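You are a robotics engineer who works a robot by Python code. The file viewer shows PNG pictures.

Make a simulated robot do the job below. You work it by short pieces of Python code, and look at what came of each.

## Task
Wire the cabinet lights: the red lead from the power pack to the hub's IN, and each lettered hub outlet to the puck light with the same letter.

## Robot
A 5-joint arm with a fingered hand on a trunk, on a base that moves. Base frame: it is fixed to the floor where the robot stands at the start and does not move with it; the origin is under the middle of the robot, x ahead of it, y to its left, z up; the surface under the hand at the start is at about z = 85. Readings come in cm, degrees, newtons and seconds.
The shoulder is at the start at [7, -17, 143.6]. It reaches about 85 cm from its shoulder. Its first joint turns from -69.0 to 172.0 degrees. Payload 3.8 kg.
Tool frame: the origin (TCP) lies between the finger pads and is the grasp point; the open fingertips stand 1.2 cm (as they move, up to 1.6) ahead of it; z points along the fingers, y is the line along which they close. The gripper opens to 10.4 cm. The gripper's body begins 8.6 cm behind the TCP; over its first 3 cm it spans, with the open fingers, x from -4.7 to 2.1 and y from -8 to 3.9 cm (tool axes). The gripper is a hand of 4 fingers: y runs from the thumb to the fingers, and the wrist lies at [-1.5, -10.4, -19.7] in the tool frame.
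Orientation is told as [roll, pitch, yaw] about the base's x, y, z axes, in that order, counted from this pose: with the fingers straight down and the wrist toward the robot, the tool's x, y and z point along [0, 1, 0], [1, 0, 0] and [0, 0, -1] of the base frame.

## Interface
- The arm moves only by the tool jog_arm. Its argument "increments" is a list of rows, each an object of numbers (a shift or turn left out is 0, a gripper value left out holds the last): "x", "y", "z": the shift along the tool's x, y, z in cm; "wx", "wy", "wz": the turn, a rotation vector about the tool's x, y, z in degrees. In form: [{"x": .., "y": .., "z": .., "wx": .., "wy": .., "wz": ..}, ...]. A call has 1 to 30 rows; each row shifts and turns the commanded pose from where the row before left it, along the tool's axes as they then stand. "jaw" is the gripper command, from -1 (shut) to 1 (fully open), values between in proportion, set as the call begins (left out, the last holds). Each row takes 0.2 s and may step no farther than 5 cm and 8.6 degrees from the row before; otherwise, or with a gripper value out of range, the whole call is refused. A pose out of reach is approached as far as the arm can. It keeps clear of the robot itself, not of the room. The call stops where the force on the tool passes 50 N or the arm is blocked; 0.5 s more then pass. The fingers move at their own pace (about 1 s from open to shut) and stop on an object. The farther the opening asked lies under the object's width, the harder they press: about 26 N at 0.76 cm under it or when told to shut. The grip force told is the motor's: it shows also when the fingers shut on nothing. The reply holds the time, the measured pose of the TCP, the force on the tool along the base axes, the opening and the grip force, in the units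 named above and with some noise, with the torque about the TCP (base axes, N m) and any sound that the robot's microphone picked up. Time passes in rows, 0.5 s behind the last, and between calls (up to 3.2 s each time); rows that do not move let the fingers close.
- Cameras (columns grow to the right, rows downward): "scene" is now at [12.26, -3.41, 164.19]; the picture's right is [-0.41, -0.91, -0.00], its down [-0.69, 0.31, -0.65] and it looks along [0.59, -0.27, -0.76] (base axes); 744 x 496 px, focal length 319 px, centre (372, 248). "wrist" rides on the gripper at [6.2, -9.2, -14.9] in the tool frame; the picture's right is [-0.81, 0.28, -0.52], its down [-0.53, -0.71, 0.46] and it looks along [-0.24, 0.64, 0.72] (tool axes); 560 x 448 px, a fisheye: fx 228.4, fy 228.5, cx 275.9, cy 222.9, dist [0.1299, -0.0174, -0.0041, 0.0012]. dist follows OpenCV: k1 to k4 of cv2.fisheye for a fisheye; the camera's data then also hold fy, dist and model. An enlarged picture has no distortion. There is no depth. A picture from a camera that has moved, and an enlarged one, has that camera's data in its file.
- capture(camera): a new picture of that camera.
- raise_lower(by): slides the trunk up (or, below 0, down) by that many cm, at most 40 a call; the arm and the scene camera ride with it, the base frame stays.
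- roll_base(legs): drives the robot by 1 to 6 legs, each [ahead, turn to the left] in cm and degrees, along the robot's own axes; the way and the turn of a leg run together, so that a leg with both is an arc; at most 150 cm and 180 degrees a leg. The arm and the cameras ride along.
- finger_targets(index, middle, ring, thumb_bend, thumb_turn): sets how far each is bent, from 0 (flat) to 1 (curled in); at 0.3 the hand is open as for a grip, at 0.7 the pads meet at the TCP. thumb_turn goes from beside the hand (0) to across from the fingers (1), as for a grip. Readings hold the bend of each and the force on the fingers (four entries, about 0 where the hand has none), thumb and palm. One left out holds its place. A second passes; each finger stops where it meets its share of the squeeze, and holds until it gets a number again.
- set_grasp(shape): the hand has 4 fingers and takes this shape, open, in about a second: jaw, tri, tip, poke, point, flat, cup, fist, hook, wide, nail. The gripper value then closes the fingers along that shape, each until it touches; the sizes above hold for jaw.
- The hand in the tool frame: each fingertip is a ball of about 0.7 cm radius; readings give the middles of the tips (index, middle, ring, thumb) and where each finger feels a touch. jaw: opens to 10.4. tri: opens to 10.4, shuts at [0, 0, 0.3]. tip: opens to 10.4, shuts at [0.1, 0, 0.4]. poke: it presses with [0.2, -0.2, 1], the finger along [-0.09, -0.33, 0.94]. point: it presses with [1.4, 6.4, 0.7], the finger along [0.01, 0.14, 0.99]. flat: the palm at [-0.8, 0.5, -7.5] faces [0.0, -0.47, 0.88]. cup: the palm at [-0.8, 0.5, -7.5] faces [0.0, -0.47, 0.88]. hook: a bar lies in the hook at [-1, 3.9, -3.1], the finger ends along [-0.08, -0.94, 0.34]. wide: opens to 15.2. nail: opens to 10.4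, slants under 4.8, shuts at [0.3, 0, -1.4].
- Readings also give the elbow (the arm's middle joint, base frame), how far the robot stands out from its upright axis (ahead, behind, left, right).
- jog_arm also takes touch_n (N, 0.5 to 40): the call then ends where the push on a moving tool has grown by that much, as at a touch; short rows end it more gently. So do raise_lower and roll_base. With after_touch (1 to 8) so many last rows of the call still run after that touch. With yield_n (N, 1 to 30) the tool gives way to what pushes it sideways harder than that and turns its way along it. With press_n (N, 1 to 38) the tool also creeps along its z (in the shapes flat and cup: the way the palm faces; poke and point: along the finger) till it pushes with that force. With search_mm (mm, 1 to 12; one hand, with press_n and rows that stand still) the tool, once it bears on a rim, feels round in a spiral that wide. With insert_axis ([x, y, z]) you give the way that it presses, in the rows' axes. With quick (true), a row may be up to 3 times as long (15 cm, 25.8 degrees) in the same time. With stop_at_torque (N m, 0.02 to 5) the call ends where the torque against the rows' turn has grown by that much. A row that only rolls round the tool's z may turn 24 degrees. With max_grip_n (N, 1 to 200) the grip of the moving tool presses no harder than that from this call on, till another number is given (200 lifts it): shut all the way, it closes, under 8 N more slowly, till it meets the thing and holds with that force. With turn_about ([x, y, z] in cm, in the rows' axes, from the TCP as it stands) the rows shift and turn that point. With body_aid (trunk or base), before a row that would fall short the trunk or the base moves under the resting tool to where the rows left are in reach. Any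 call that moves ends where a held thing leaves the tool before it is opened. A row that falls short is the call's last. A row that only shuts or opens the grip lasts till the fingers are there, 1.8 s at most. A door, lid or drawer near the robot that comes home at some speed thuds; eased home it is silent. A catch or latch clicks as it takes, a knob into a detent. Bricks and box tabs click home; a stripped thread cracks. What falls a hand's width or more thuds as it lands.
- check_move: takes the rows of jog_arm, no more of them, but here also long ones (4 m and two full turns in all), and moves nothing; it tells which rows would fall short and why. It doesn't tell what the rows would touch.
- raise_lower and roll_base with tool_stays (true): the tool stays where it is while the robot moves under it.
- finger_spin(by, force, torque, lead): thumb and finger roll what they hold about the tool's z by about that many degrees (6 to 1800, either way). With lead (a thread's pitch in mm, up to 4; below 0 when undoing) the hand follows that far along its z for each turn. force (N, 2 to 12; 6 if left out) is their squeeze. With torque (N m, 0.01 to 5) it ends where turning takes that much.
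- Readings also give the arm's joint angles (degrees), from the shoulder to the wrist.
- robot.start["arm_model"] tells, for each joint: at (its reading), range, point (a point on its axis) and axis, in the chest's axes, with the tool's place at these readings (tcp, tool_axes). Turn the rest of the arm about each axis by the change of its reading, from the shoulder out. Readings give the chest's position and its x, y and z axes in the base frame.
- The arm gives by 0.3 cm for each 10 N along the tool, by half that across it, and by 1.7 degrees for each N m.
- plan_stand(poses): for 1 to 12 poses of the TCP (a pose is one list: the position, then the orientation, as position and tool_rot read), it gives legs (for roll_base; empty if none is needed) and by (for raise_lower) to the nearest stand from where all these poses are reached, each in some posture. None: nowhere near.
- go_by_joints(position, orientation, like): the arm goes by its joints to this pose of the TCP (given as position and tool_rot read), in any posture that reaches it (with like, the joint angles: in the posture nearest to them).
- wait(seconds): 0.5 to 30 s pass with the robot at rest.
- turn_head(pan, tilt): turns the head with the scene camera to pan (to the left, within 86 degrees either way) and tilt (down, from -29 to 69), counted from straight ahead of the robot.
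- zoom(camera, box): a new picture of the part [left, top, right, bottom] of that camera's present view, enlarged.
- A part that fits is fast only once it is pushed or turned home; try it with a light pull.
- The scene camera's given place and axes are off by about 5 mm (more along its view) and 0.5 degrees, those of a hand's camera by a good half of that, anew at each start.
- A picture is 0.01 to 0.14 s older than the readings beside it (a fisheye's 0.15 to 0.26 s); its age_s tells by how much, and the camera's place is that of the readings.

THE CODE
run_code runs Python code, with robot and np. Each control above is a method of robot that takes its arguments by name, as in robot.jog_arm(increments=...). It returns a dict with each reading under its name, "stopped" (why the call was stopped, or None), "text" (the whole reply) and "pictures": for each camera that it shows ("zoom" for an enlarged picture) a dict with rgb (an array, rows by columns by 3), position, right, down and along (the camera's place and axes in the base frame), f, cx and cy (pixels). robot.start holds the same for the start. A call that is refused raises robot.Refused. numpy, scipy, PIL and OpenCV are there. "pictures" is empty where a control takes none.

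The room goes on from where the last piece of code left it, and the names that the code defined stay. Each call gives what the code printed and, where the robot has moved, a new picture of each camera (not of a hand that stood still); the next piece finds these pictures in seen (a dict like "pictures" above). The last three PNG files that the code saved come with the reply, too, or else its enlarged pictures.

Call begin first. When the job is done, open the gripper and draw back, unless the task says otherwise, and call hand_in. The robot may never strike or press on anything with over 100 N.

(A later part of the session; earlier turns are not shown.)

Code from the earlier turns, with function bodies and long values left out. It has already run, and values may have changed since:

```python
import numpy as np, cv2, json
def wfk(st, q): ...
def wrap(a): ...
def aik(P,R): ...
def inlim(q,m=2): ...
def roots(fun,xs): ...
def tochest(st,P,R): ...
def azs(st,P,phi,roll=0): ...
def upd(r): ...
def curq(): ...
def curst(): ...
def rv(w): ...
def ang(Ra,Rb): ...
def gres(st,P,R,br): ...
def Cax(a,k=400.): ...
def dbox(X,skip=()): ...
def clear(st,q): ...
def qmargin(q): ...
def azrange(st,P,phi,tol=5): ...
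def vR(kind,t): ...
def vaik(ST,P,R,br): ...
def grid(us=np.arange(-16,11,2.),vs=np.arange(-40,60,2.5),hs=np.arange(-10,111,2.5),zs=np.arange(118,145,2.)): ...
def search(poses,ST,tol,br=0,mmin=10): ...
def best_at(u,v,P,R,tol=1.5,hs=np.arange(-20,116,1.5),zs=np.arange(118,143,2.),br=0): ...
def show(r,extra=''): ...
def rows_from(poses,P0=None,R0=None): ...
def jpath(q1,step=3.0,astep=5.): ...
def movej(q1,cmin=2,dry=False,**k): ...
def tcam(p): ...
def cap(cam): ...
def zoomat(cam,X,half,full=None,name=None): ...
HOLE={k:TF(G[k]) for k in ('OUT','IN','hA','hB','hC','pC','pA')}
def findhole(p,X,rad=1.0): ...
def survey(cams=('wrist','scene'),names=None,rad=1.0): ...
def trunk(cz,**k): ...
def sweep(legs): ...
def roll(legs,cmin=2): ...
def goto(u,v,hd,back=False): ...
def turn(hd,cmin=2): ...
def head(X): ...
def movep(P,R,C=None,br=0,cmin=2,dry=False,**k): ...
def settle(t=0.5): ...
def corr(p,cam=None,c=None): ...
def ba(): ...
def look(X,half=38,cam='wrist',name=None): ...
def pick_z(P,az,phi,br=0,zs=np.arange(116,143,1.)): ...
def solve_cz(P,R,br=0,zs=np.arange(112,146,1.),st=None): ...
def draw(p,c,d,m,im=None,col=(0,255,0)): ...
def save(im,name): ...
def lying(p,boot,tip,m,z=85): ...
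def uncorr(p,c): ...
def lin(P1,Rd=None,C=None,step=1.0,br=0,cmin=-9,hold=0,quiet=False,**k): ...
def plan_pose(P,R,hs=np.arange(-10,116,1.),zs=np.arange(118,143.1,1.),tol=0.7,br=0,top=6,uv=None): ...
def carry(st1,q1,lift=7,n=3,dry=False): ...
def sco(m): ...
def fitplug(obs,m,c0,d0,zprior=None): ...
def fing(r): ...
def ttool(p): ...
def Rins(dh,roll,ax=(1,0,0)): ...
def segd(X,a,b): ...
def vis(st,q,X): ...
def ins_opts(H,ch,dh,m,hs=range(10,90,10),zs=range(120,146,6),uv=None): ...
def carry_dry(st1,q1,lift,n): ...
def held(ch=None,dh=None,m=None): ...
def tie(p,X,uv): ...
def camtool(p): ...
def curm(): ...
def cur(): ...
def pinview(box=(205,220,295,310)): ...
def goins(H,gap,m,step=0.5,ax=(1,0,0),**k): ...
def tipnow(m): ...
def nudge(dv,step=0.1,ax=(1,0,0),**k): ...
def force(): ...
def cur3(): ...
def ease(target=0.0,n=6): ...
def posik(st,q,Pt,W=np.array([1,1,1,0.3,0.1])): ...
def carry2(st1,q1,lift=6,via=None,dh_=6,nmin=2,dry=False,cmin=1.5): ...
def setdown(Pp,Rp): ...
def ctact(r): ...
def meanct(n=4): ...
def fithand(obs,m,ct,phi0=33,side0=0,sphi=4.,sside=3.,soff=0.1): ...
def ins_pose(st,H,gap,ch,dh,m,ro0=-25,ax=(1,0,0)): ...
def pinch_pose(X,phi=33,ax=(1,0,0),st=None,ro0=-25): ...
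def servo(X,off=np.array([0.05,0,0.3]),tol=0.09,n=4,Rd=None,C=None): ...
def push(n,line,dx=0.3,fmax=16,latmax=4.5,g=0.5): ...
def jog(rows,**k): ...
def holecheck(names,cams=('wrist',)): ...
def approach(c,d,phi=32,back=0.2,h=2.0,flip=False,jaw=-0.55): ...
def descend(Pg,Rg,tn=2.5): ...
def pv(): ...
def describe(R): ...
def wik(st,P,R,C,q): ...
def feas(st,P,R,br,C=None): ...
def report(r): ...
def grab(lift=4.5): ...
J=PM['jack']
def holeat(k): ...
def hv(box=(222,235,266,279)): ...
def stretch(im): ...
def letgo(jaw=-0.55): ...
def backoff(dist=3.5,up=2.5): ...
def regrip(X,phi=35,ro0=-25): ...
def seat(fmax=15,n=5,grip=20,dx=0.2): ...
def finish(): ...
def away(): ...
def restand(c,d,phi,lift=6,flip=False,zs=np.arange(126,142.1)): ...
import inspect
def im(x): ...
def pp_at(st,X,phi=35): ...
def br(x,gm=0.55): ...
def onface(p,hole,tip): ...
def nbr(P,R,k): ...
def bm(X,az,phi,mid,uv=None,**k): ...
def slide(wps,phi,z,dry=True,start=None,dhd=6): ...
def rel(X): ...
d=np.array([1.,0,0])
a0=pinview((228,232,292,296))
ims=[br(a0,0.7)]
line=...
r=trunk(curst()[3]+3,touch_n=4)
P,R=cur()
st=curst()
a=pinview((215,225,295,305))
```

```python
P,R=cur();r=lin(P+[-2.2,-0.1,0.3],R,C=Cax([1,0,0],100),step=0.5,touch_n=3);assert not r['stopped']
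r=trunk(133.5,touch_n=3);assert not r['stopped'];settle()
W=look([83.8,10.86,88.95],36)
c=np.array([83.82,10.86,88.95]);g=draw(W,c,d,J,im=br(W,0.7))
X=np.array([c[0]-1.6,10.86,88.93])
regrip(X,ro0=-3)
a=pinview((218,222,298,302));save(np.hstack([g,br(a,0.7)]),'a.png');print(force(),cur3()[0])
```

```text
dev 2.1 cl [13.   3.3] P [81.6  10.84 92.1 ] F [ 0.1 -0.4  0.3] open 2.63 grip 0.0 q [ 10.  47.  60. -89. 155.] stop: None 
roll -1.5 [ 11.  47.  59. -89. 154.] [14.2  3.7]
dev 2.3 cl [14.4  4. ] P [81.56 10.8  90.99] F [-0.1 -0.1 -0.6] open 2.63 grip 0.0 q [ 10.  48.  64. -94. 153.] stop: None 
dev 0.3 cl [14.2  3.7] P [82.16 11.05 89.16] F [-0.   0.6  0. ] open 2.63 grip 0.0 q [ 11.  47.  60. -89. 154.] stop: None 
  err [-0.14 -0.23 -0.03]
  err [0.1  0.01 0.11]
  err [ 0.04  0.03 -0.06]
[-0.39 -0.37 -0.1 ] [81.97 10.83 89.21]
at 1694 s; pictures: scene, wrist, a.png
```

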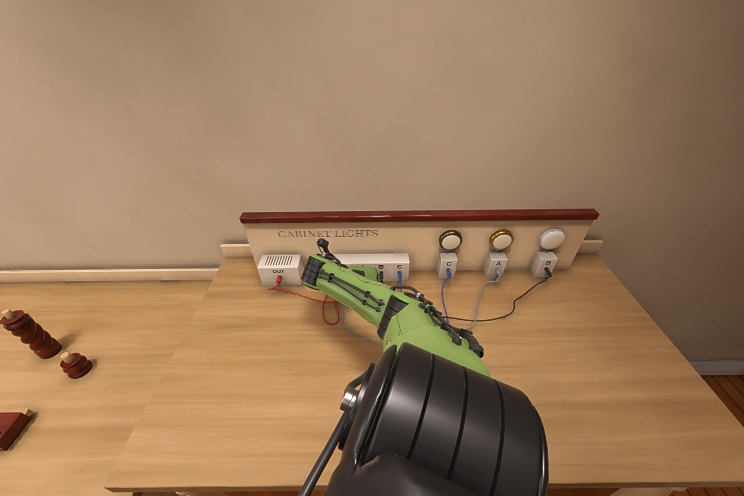

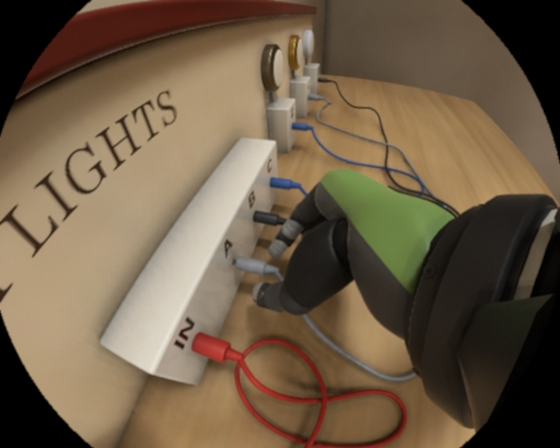

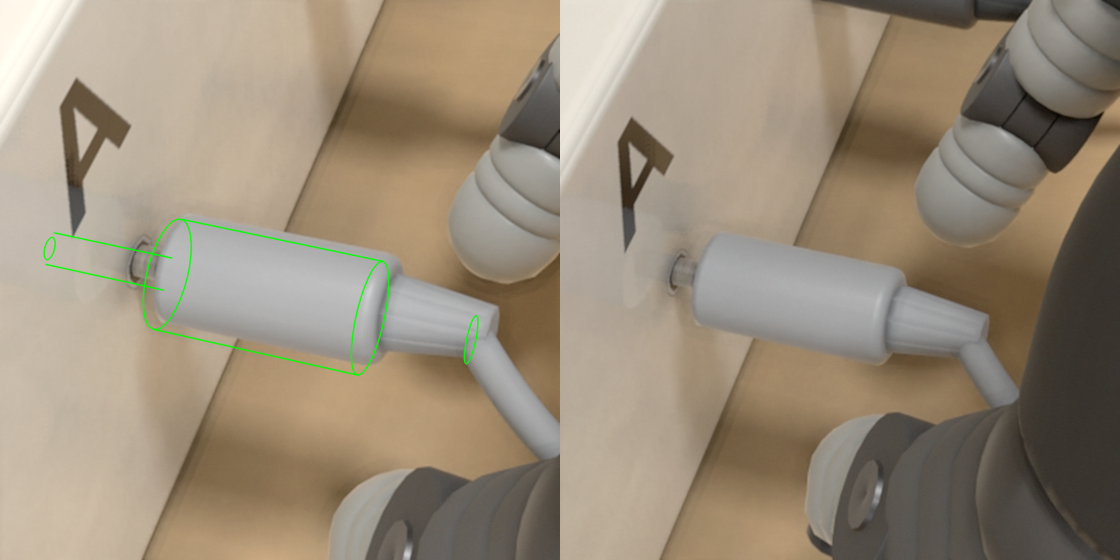

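```python
r=nudge([-0.2,-0.03,0],step=0.1,hold=1);assert not r['stopped']
r=jog([{}]*8,jaw=-1,max_grip_n=20);show(r);fing(r);assert not r['stopped']
ims=[br(pinview((218,222,298,302)),0.7)]
line=cur3()[0][1:]
r,ok=push(4,line,dx=0.2,fmax=15,latmax=3.5);fing(r)
ims.append(br(pinview((218,222,298,302)),0.7))
save(np.hstack(ims),'a.png')
```

```text
dev 0.2 cl [14.3  3.8] P [81.82 10.81 89.14] F [-0.1 -0.4  1.1] open 2.63 grip 0.1 q [ 10.  47.  60. -90. 154.] stop: None 
   moved [-0.25  0.01 -0.08]
 P [81.7  10.93 89.13] F [-1.3 -0.4  0.1] open 0.0 grip 19.7 q [ 10.  47.  60. -90. 154.] stop: None 
   tips [0.12, 0.64, 0.56] [-0.1, -0.8, 0.25] ff [21.2, 0.1, 0.0, 0.1, 17.7, 0.1] touch [[0.23, 0.28, 0.5], None, None, [-0.05, -0.42, 0.31]]
0 P [81.82 10.81 89.17] F [-5.5 -1.4 -0.1] Fout -0.0 out -0.05 grip 19.9 open 0.0 [] None
1 P [81.87 10.82 89.16] F [-8.9 -2.4  0.2] Fout 0.2 out -0.10 grip 20.1 open 0.0 [] None
2 P [82.12 10.89 89.07] F [-9.3 -1.8 -0.2] Fout -0.2 out -0.08 grip 19.9 open 0.0 [] None
3 P [82.23 10.87 89.08] F [-12.4  -0.8   0. ] Fout 0.1 out -0.21 grip 20.4 open 0.0 [] None
   tips [0.12, 0.64, 0.56] [-0.12, -0.84, 0.32] ff [24.4, 0.0, 0.1, 0.0, 17.4, 0.0] touch [[0.3, 0.41, 0.37], None, None, [-0.02, -0.32, 0.2]]
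at 1702 s; pictures: scene, wrist, a.png
```

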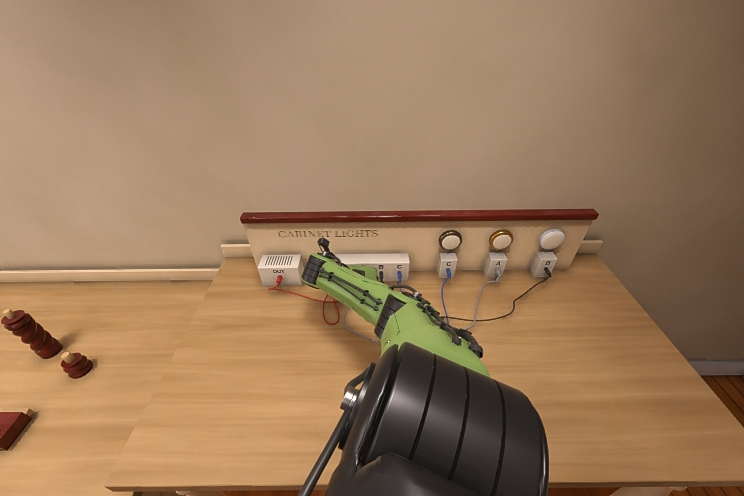

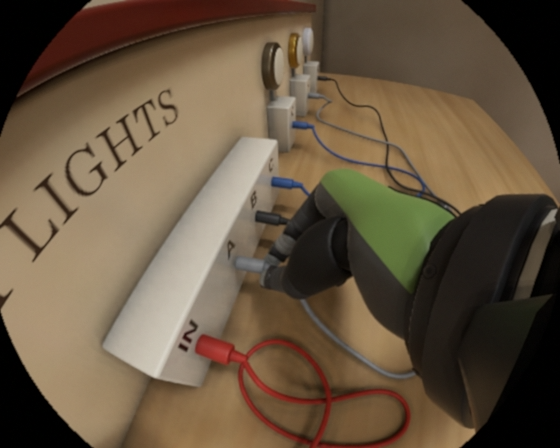

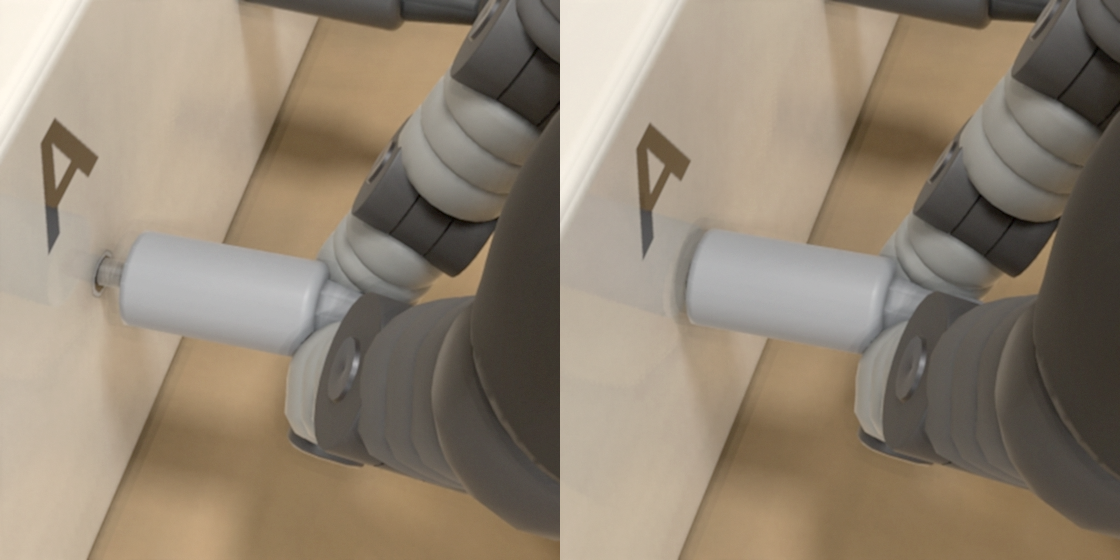

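```python
ims=[]
for j in range(3):
    r,ok=push(1,line+[0.05,0],dx=0.15,fmax=18,latmax=4);ims.append(br(pinview((222,238,270,286)),0.8))
    if not ok: break
save(np.hstack(ims),'a.png')
```

```text
0 P [82.26 10.78 89.08] F [-11.7  -1.6  -0.4] Fout -0.3 out -0.18 grip 20.2 open 0.0 [] None
0 P [82.37 10.87 89.07] F [-15.1  -2.8   0. ] Fout 0.1 out -0.16 grip 19.6 open 0.0 [] None
0 P [82.32 10.94 88.94] F [-17.8  -3.   -0.2] Fout -0.1 out -0.17 grip 20.3 open 0.0 [] None
at 1705 s; pictures: scene, wrist, a.png
```

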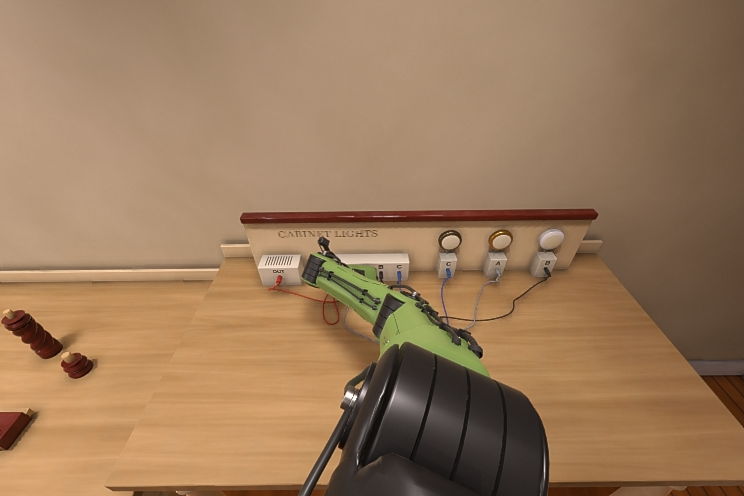

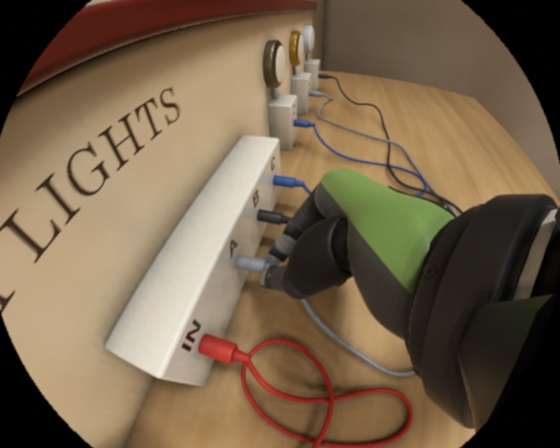

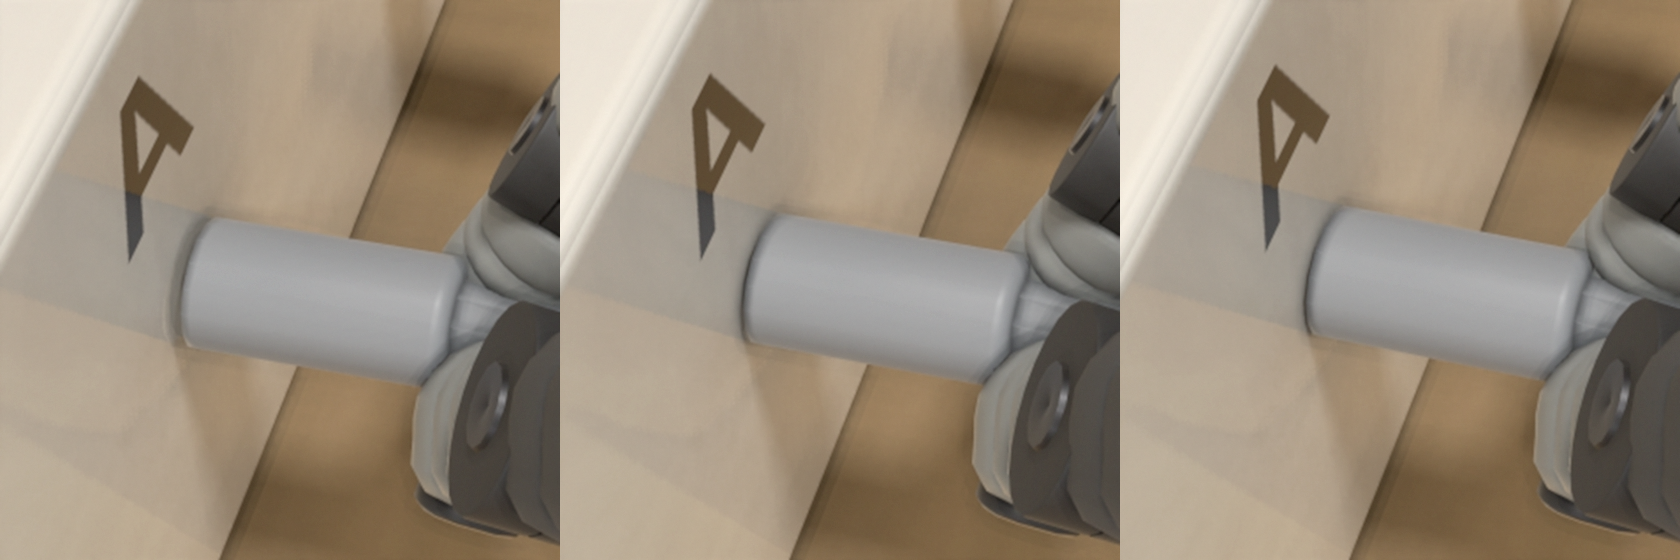

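```python
ease(2.5,n=5);a=pinview((222,238,270,286));print('pull',force().round(1))
ease(-1.0,n=2)
r=jog([{}]*6,jaw=-0.5);show(r);settle();b=pinview((222,238,270,286))
r=trunk(curst()[3]+6,touch_n=4);show(r);settle()
W=look([84,9,88.95],75)
save(np.hstack([br(a,0.8),br(b,0.8),br(W,0.8)]),'a.png')
```

```text
ease -0.5 [-8.7 -2.5  0.2] None
ease -0.47 [-0.5 -2.3  0. ] None
ease -0.12 [ 1.9 -2.1 -0.2] None
pull [ 1.9 -2.1 -0.2]
ease 0.12 [-1. -2.  0.] None
 P [82.18 11.16 89.03] F [-0.4 -0.4 -0.8] open 2.96 grip 0.1 q [ 11.  47.  59. -89. 154.] stop: None 
 P [82.17 11.17 94.98] F [-0.9 -0.4 -0.2] open 2.94 grip 0.0 q [ 11.  47.  59. -89. 154.] stop: None
at 1718 s; pictures: scene, wrist, a.png
```

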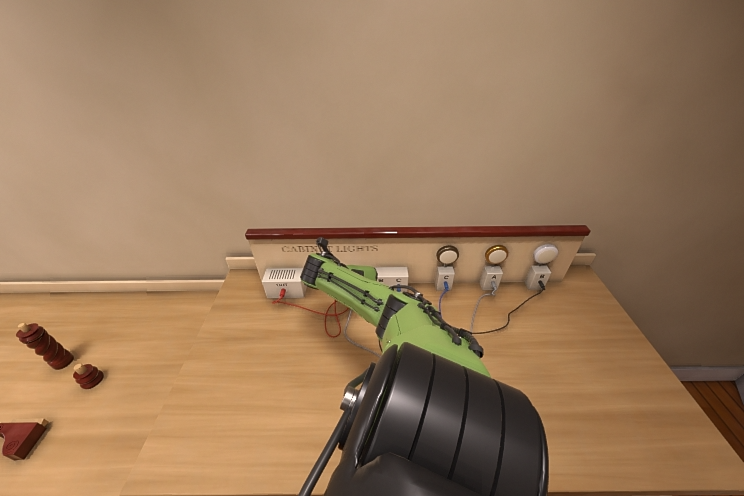

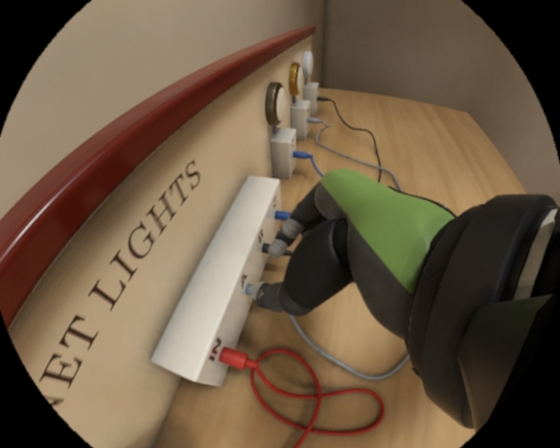

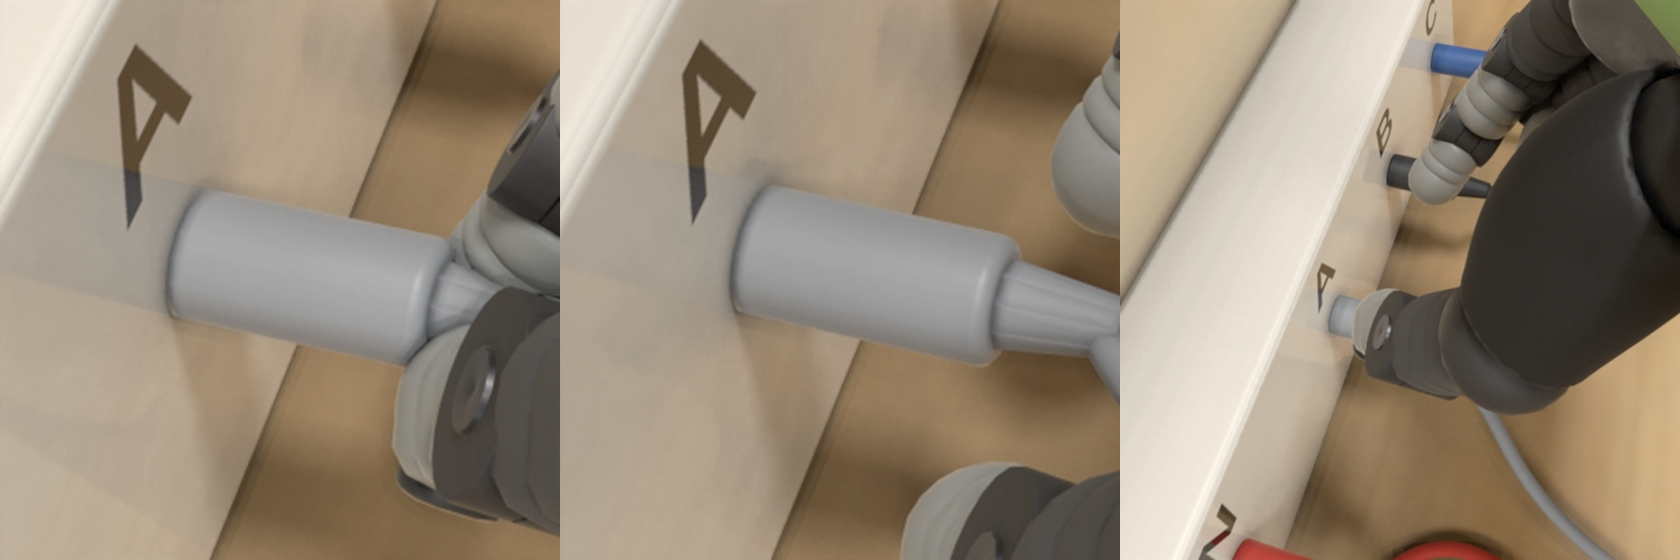

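```python
ims=[]
for k,h in [('IN',34),('pC',16),('pA',11),('pB',9)]:
    ims.append(br(look(np.array(HOLE[k])-[1,0,0],h),0.8))
save(np.hstack([cv2.resize(i,(420,420)) for i in ims]),'a.png')
r=trunk(147,touch_n=5)
held()
st=curst();q=curq();q2=posik(st,np.array([-30,30,115,-60,100.]),np.array([48,-8,104.]));print(q2.round(0),[np.round(clear(st,q+(q2-q)*t),1) for t in np.linspace(0,1,6)])
```

```text
[ -62.   58.  134. -106.   98.] [array([16.9,  7. ]), array([20.7, 10. ]), array([25.4, 14.3]), array([25.4, 17.5]), array([27. , 18.2]), array([30.7, 20.8])]
at 1723 s; pictures: scene, wrist, a.png
```

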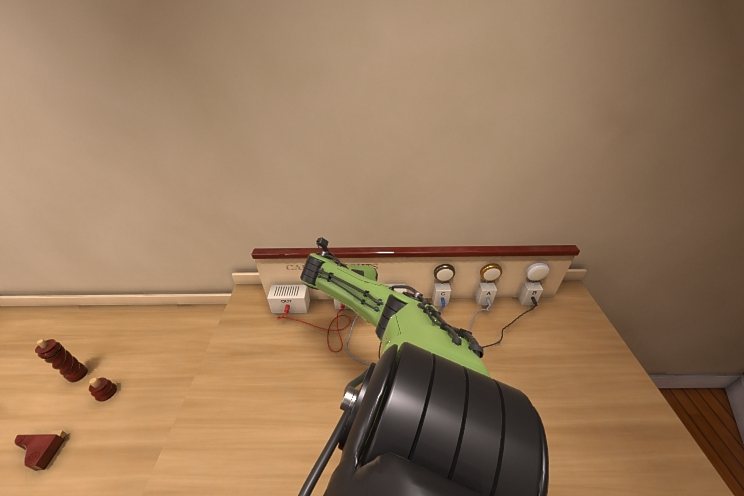

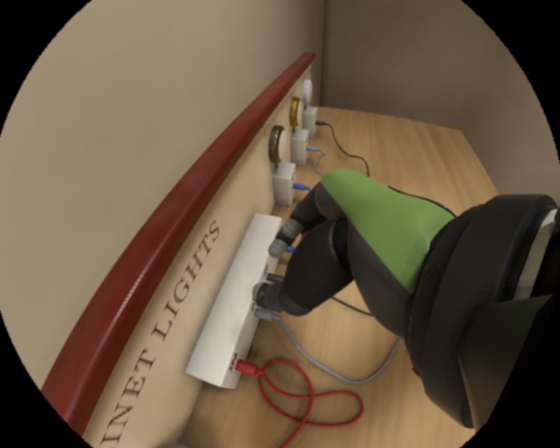

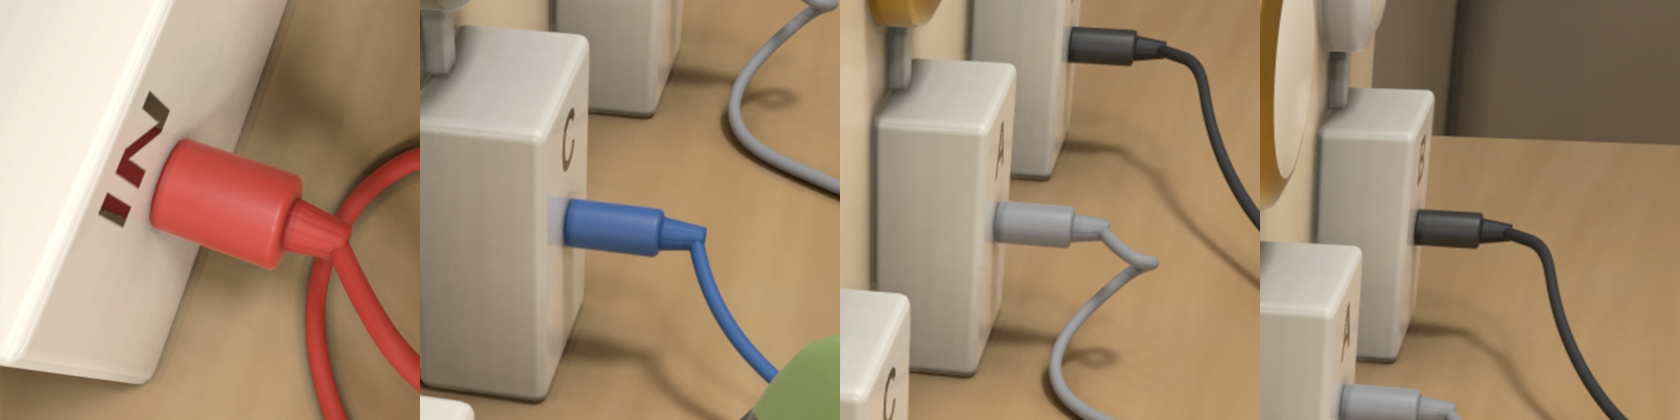

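```python
r=turn(88);settle()
ims=[br(look(np.array(HOLE['OUT'])-[1,0,0],26),0.8),br(look(np.array([84,8,88.95]),34),0.8)]
save(np.hstack(ims),'a.png')
st=curst();q=curq();q2=np.array([-32,20,115,-60,90.])
print(wfk(st,q2)[0],[np.round(clear(st,q+(q2-q)*t),1) for t in np.linspace(0,1,6)])
```

```text
sweep clear [17.69  7.58] to [  4.81   4.1   88.   147.06]
now [  4.98   4.03  87.84 146.96] None
[31.94 32.83 91.51] [array([25.1, 12.5]), array([24.1, 12.6]), array([21.1,  8.3]), array([19.7,  5.7]), array([19.9,  5.1]), array([21.7,  6.9])]
at 1726 s; pictures: scene, wrist, a.png
```

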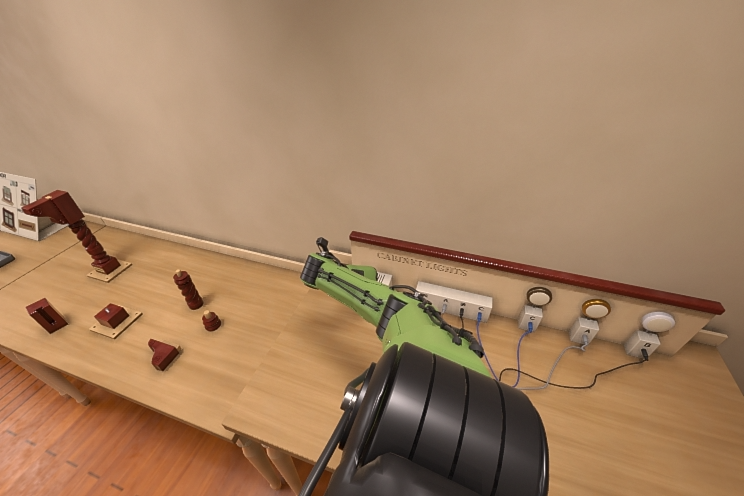

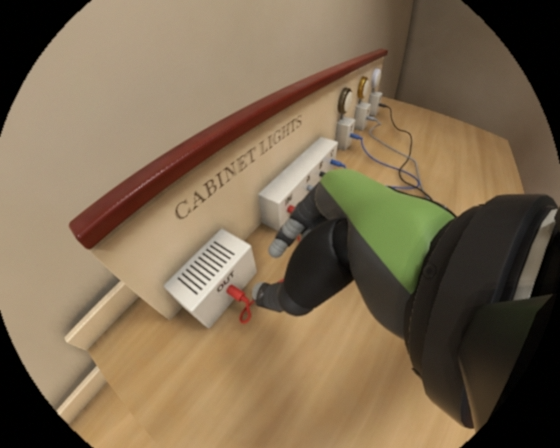

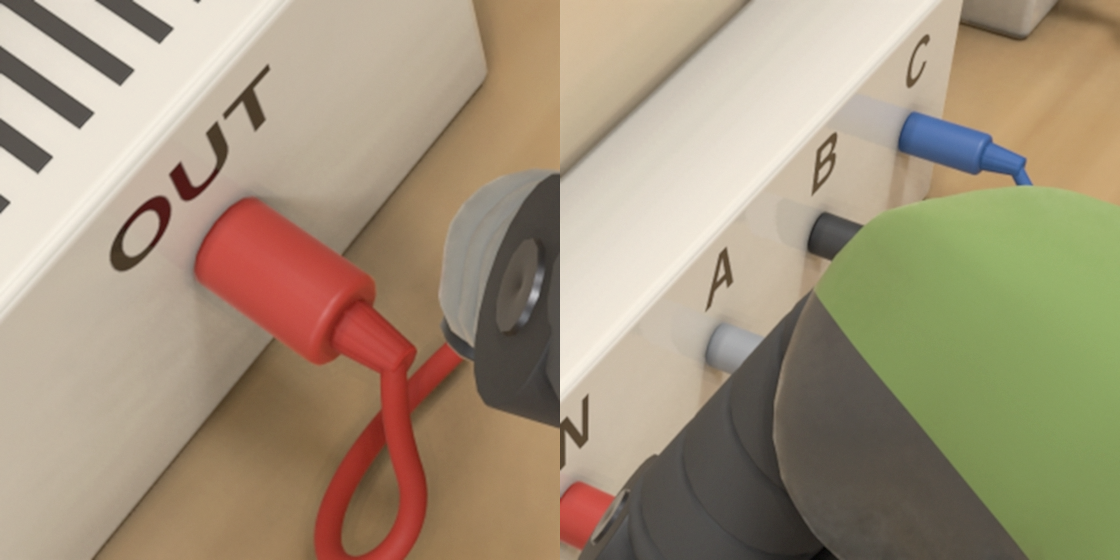

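```python
st=curst();q=curq();q2=posik(st,np.array([-25,30,120,-70,100.]),np.array([40,30,108.]));print(q2.round(0),wfk(st,q2)[0],[np.round(clear(st,q+(q2-q)*t),1) for t in np.linspace(0,1,6)])
r=movej(q2,cmin=5);assert not r['stopped']
r=turn(15,5)
r=jog([{}]*6,jaw=1);show(r)
r=robot.wait(seconds=3);upd(r)
head([78,-3,87]);Z=look([78,-3,87],175,cam='scene');save(Z['rgb'],'a.png')
```

```text
[-49.  68. 140. -79. 100.] [ 42.98  29.53 106.54] [array([25.1, 12.5]), array([28.5, 12.8]), array([30.2, 16.5]), array([31.3, 23.1]), array([33. , 23.3]), array([36. , 23.9])]
movej n 28 clear [25.09 12.22] zmin 102.7 end [ 42.98  29.53 106.54]
 P [ 42.92  29.65 106.68] F [ 0.2 -0.3  0.2] open 2.94 grip 0.0 q [-49.  68. 140. -80. 100.] stop: None 
sweep clear [36.1  24.02] to [  4.81   4.15  15.   147.14]
now [  4.78   4.1   15.23 147.14] None
 P [ 40.43 -24.59 106.61] F [-0.  0.  0.] open 9.55 grip 0.0 q [-49.  68. 140. -80. 100.] stop: None
at 1747 s; pictures: scene, wrist, a.png
```

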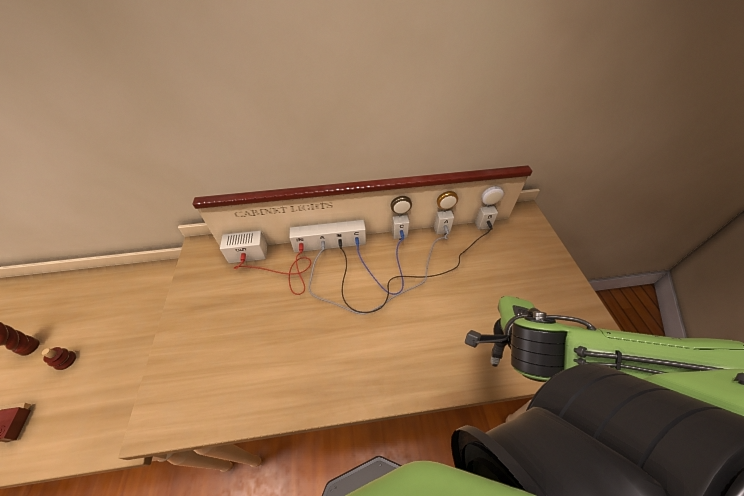

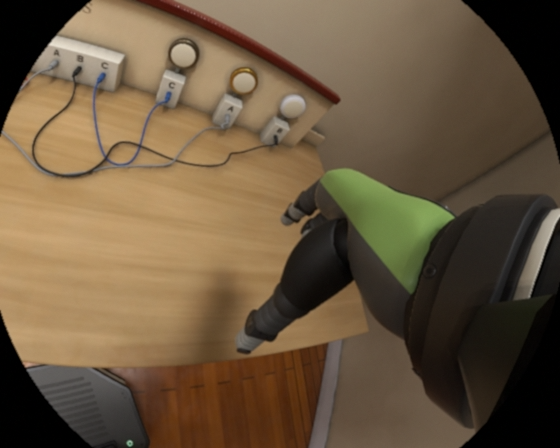

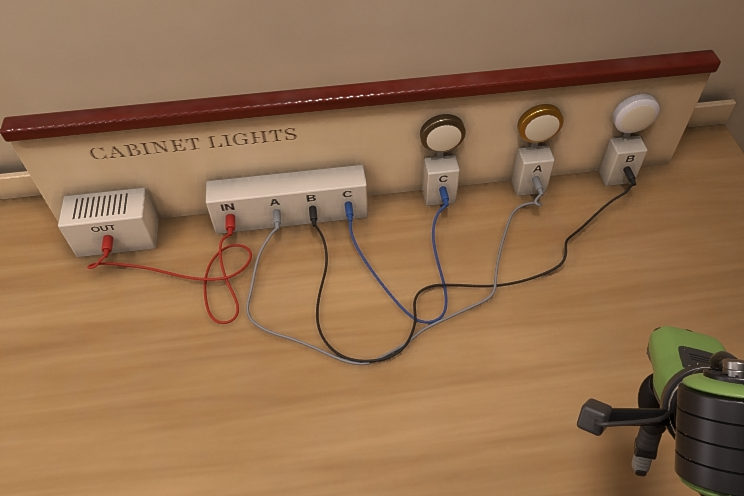

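Request:
hand_in()

```text
Handed in.
```

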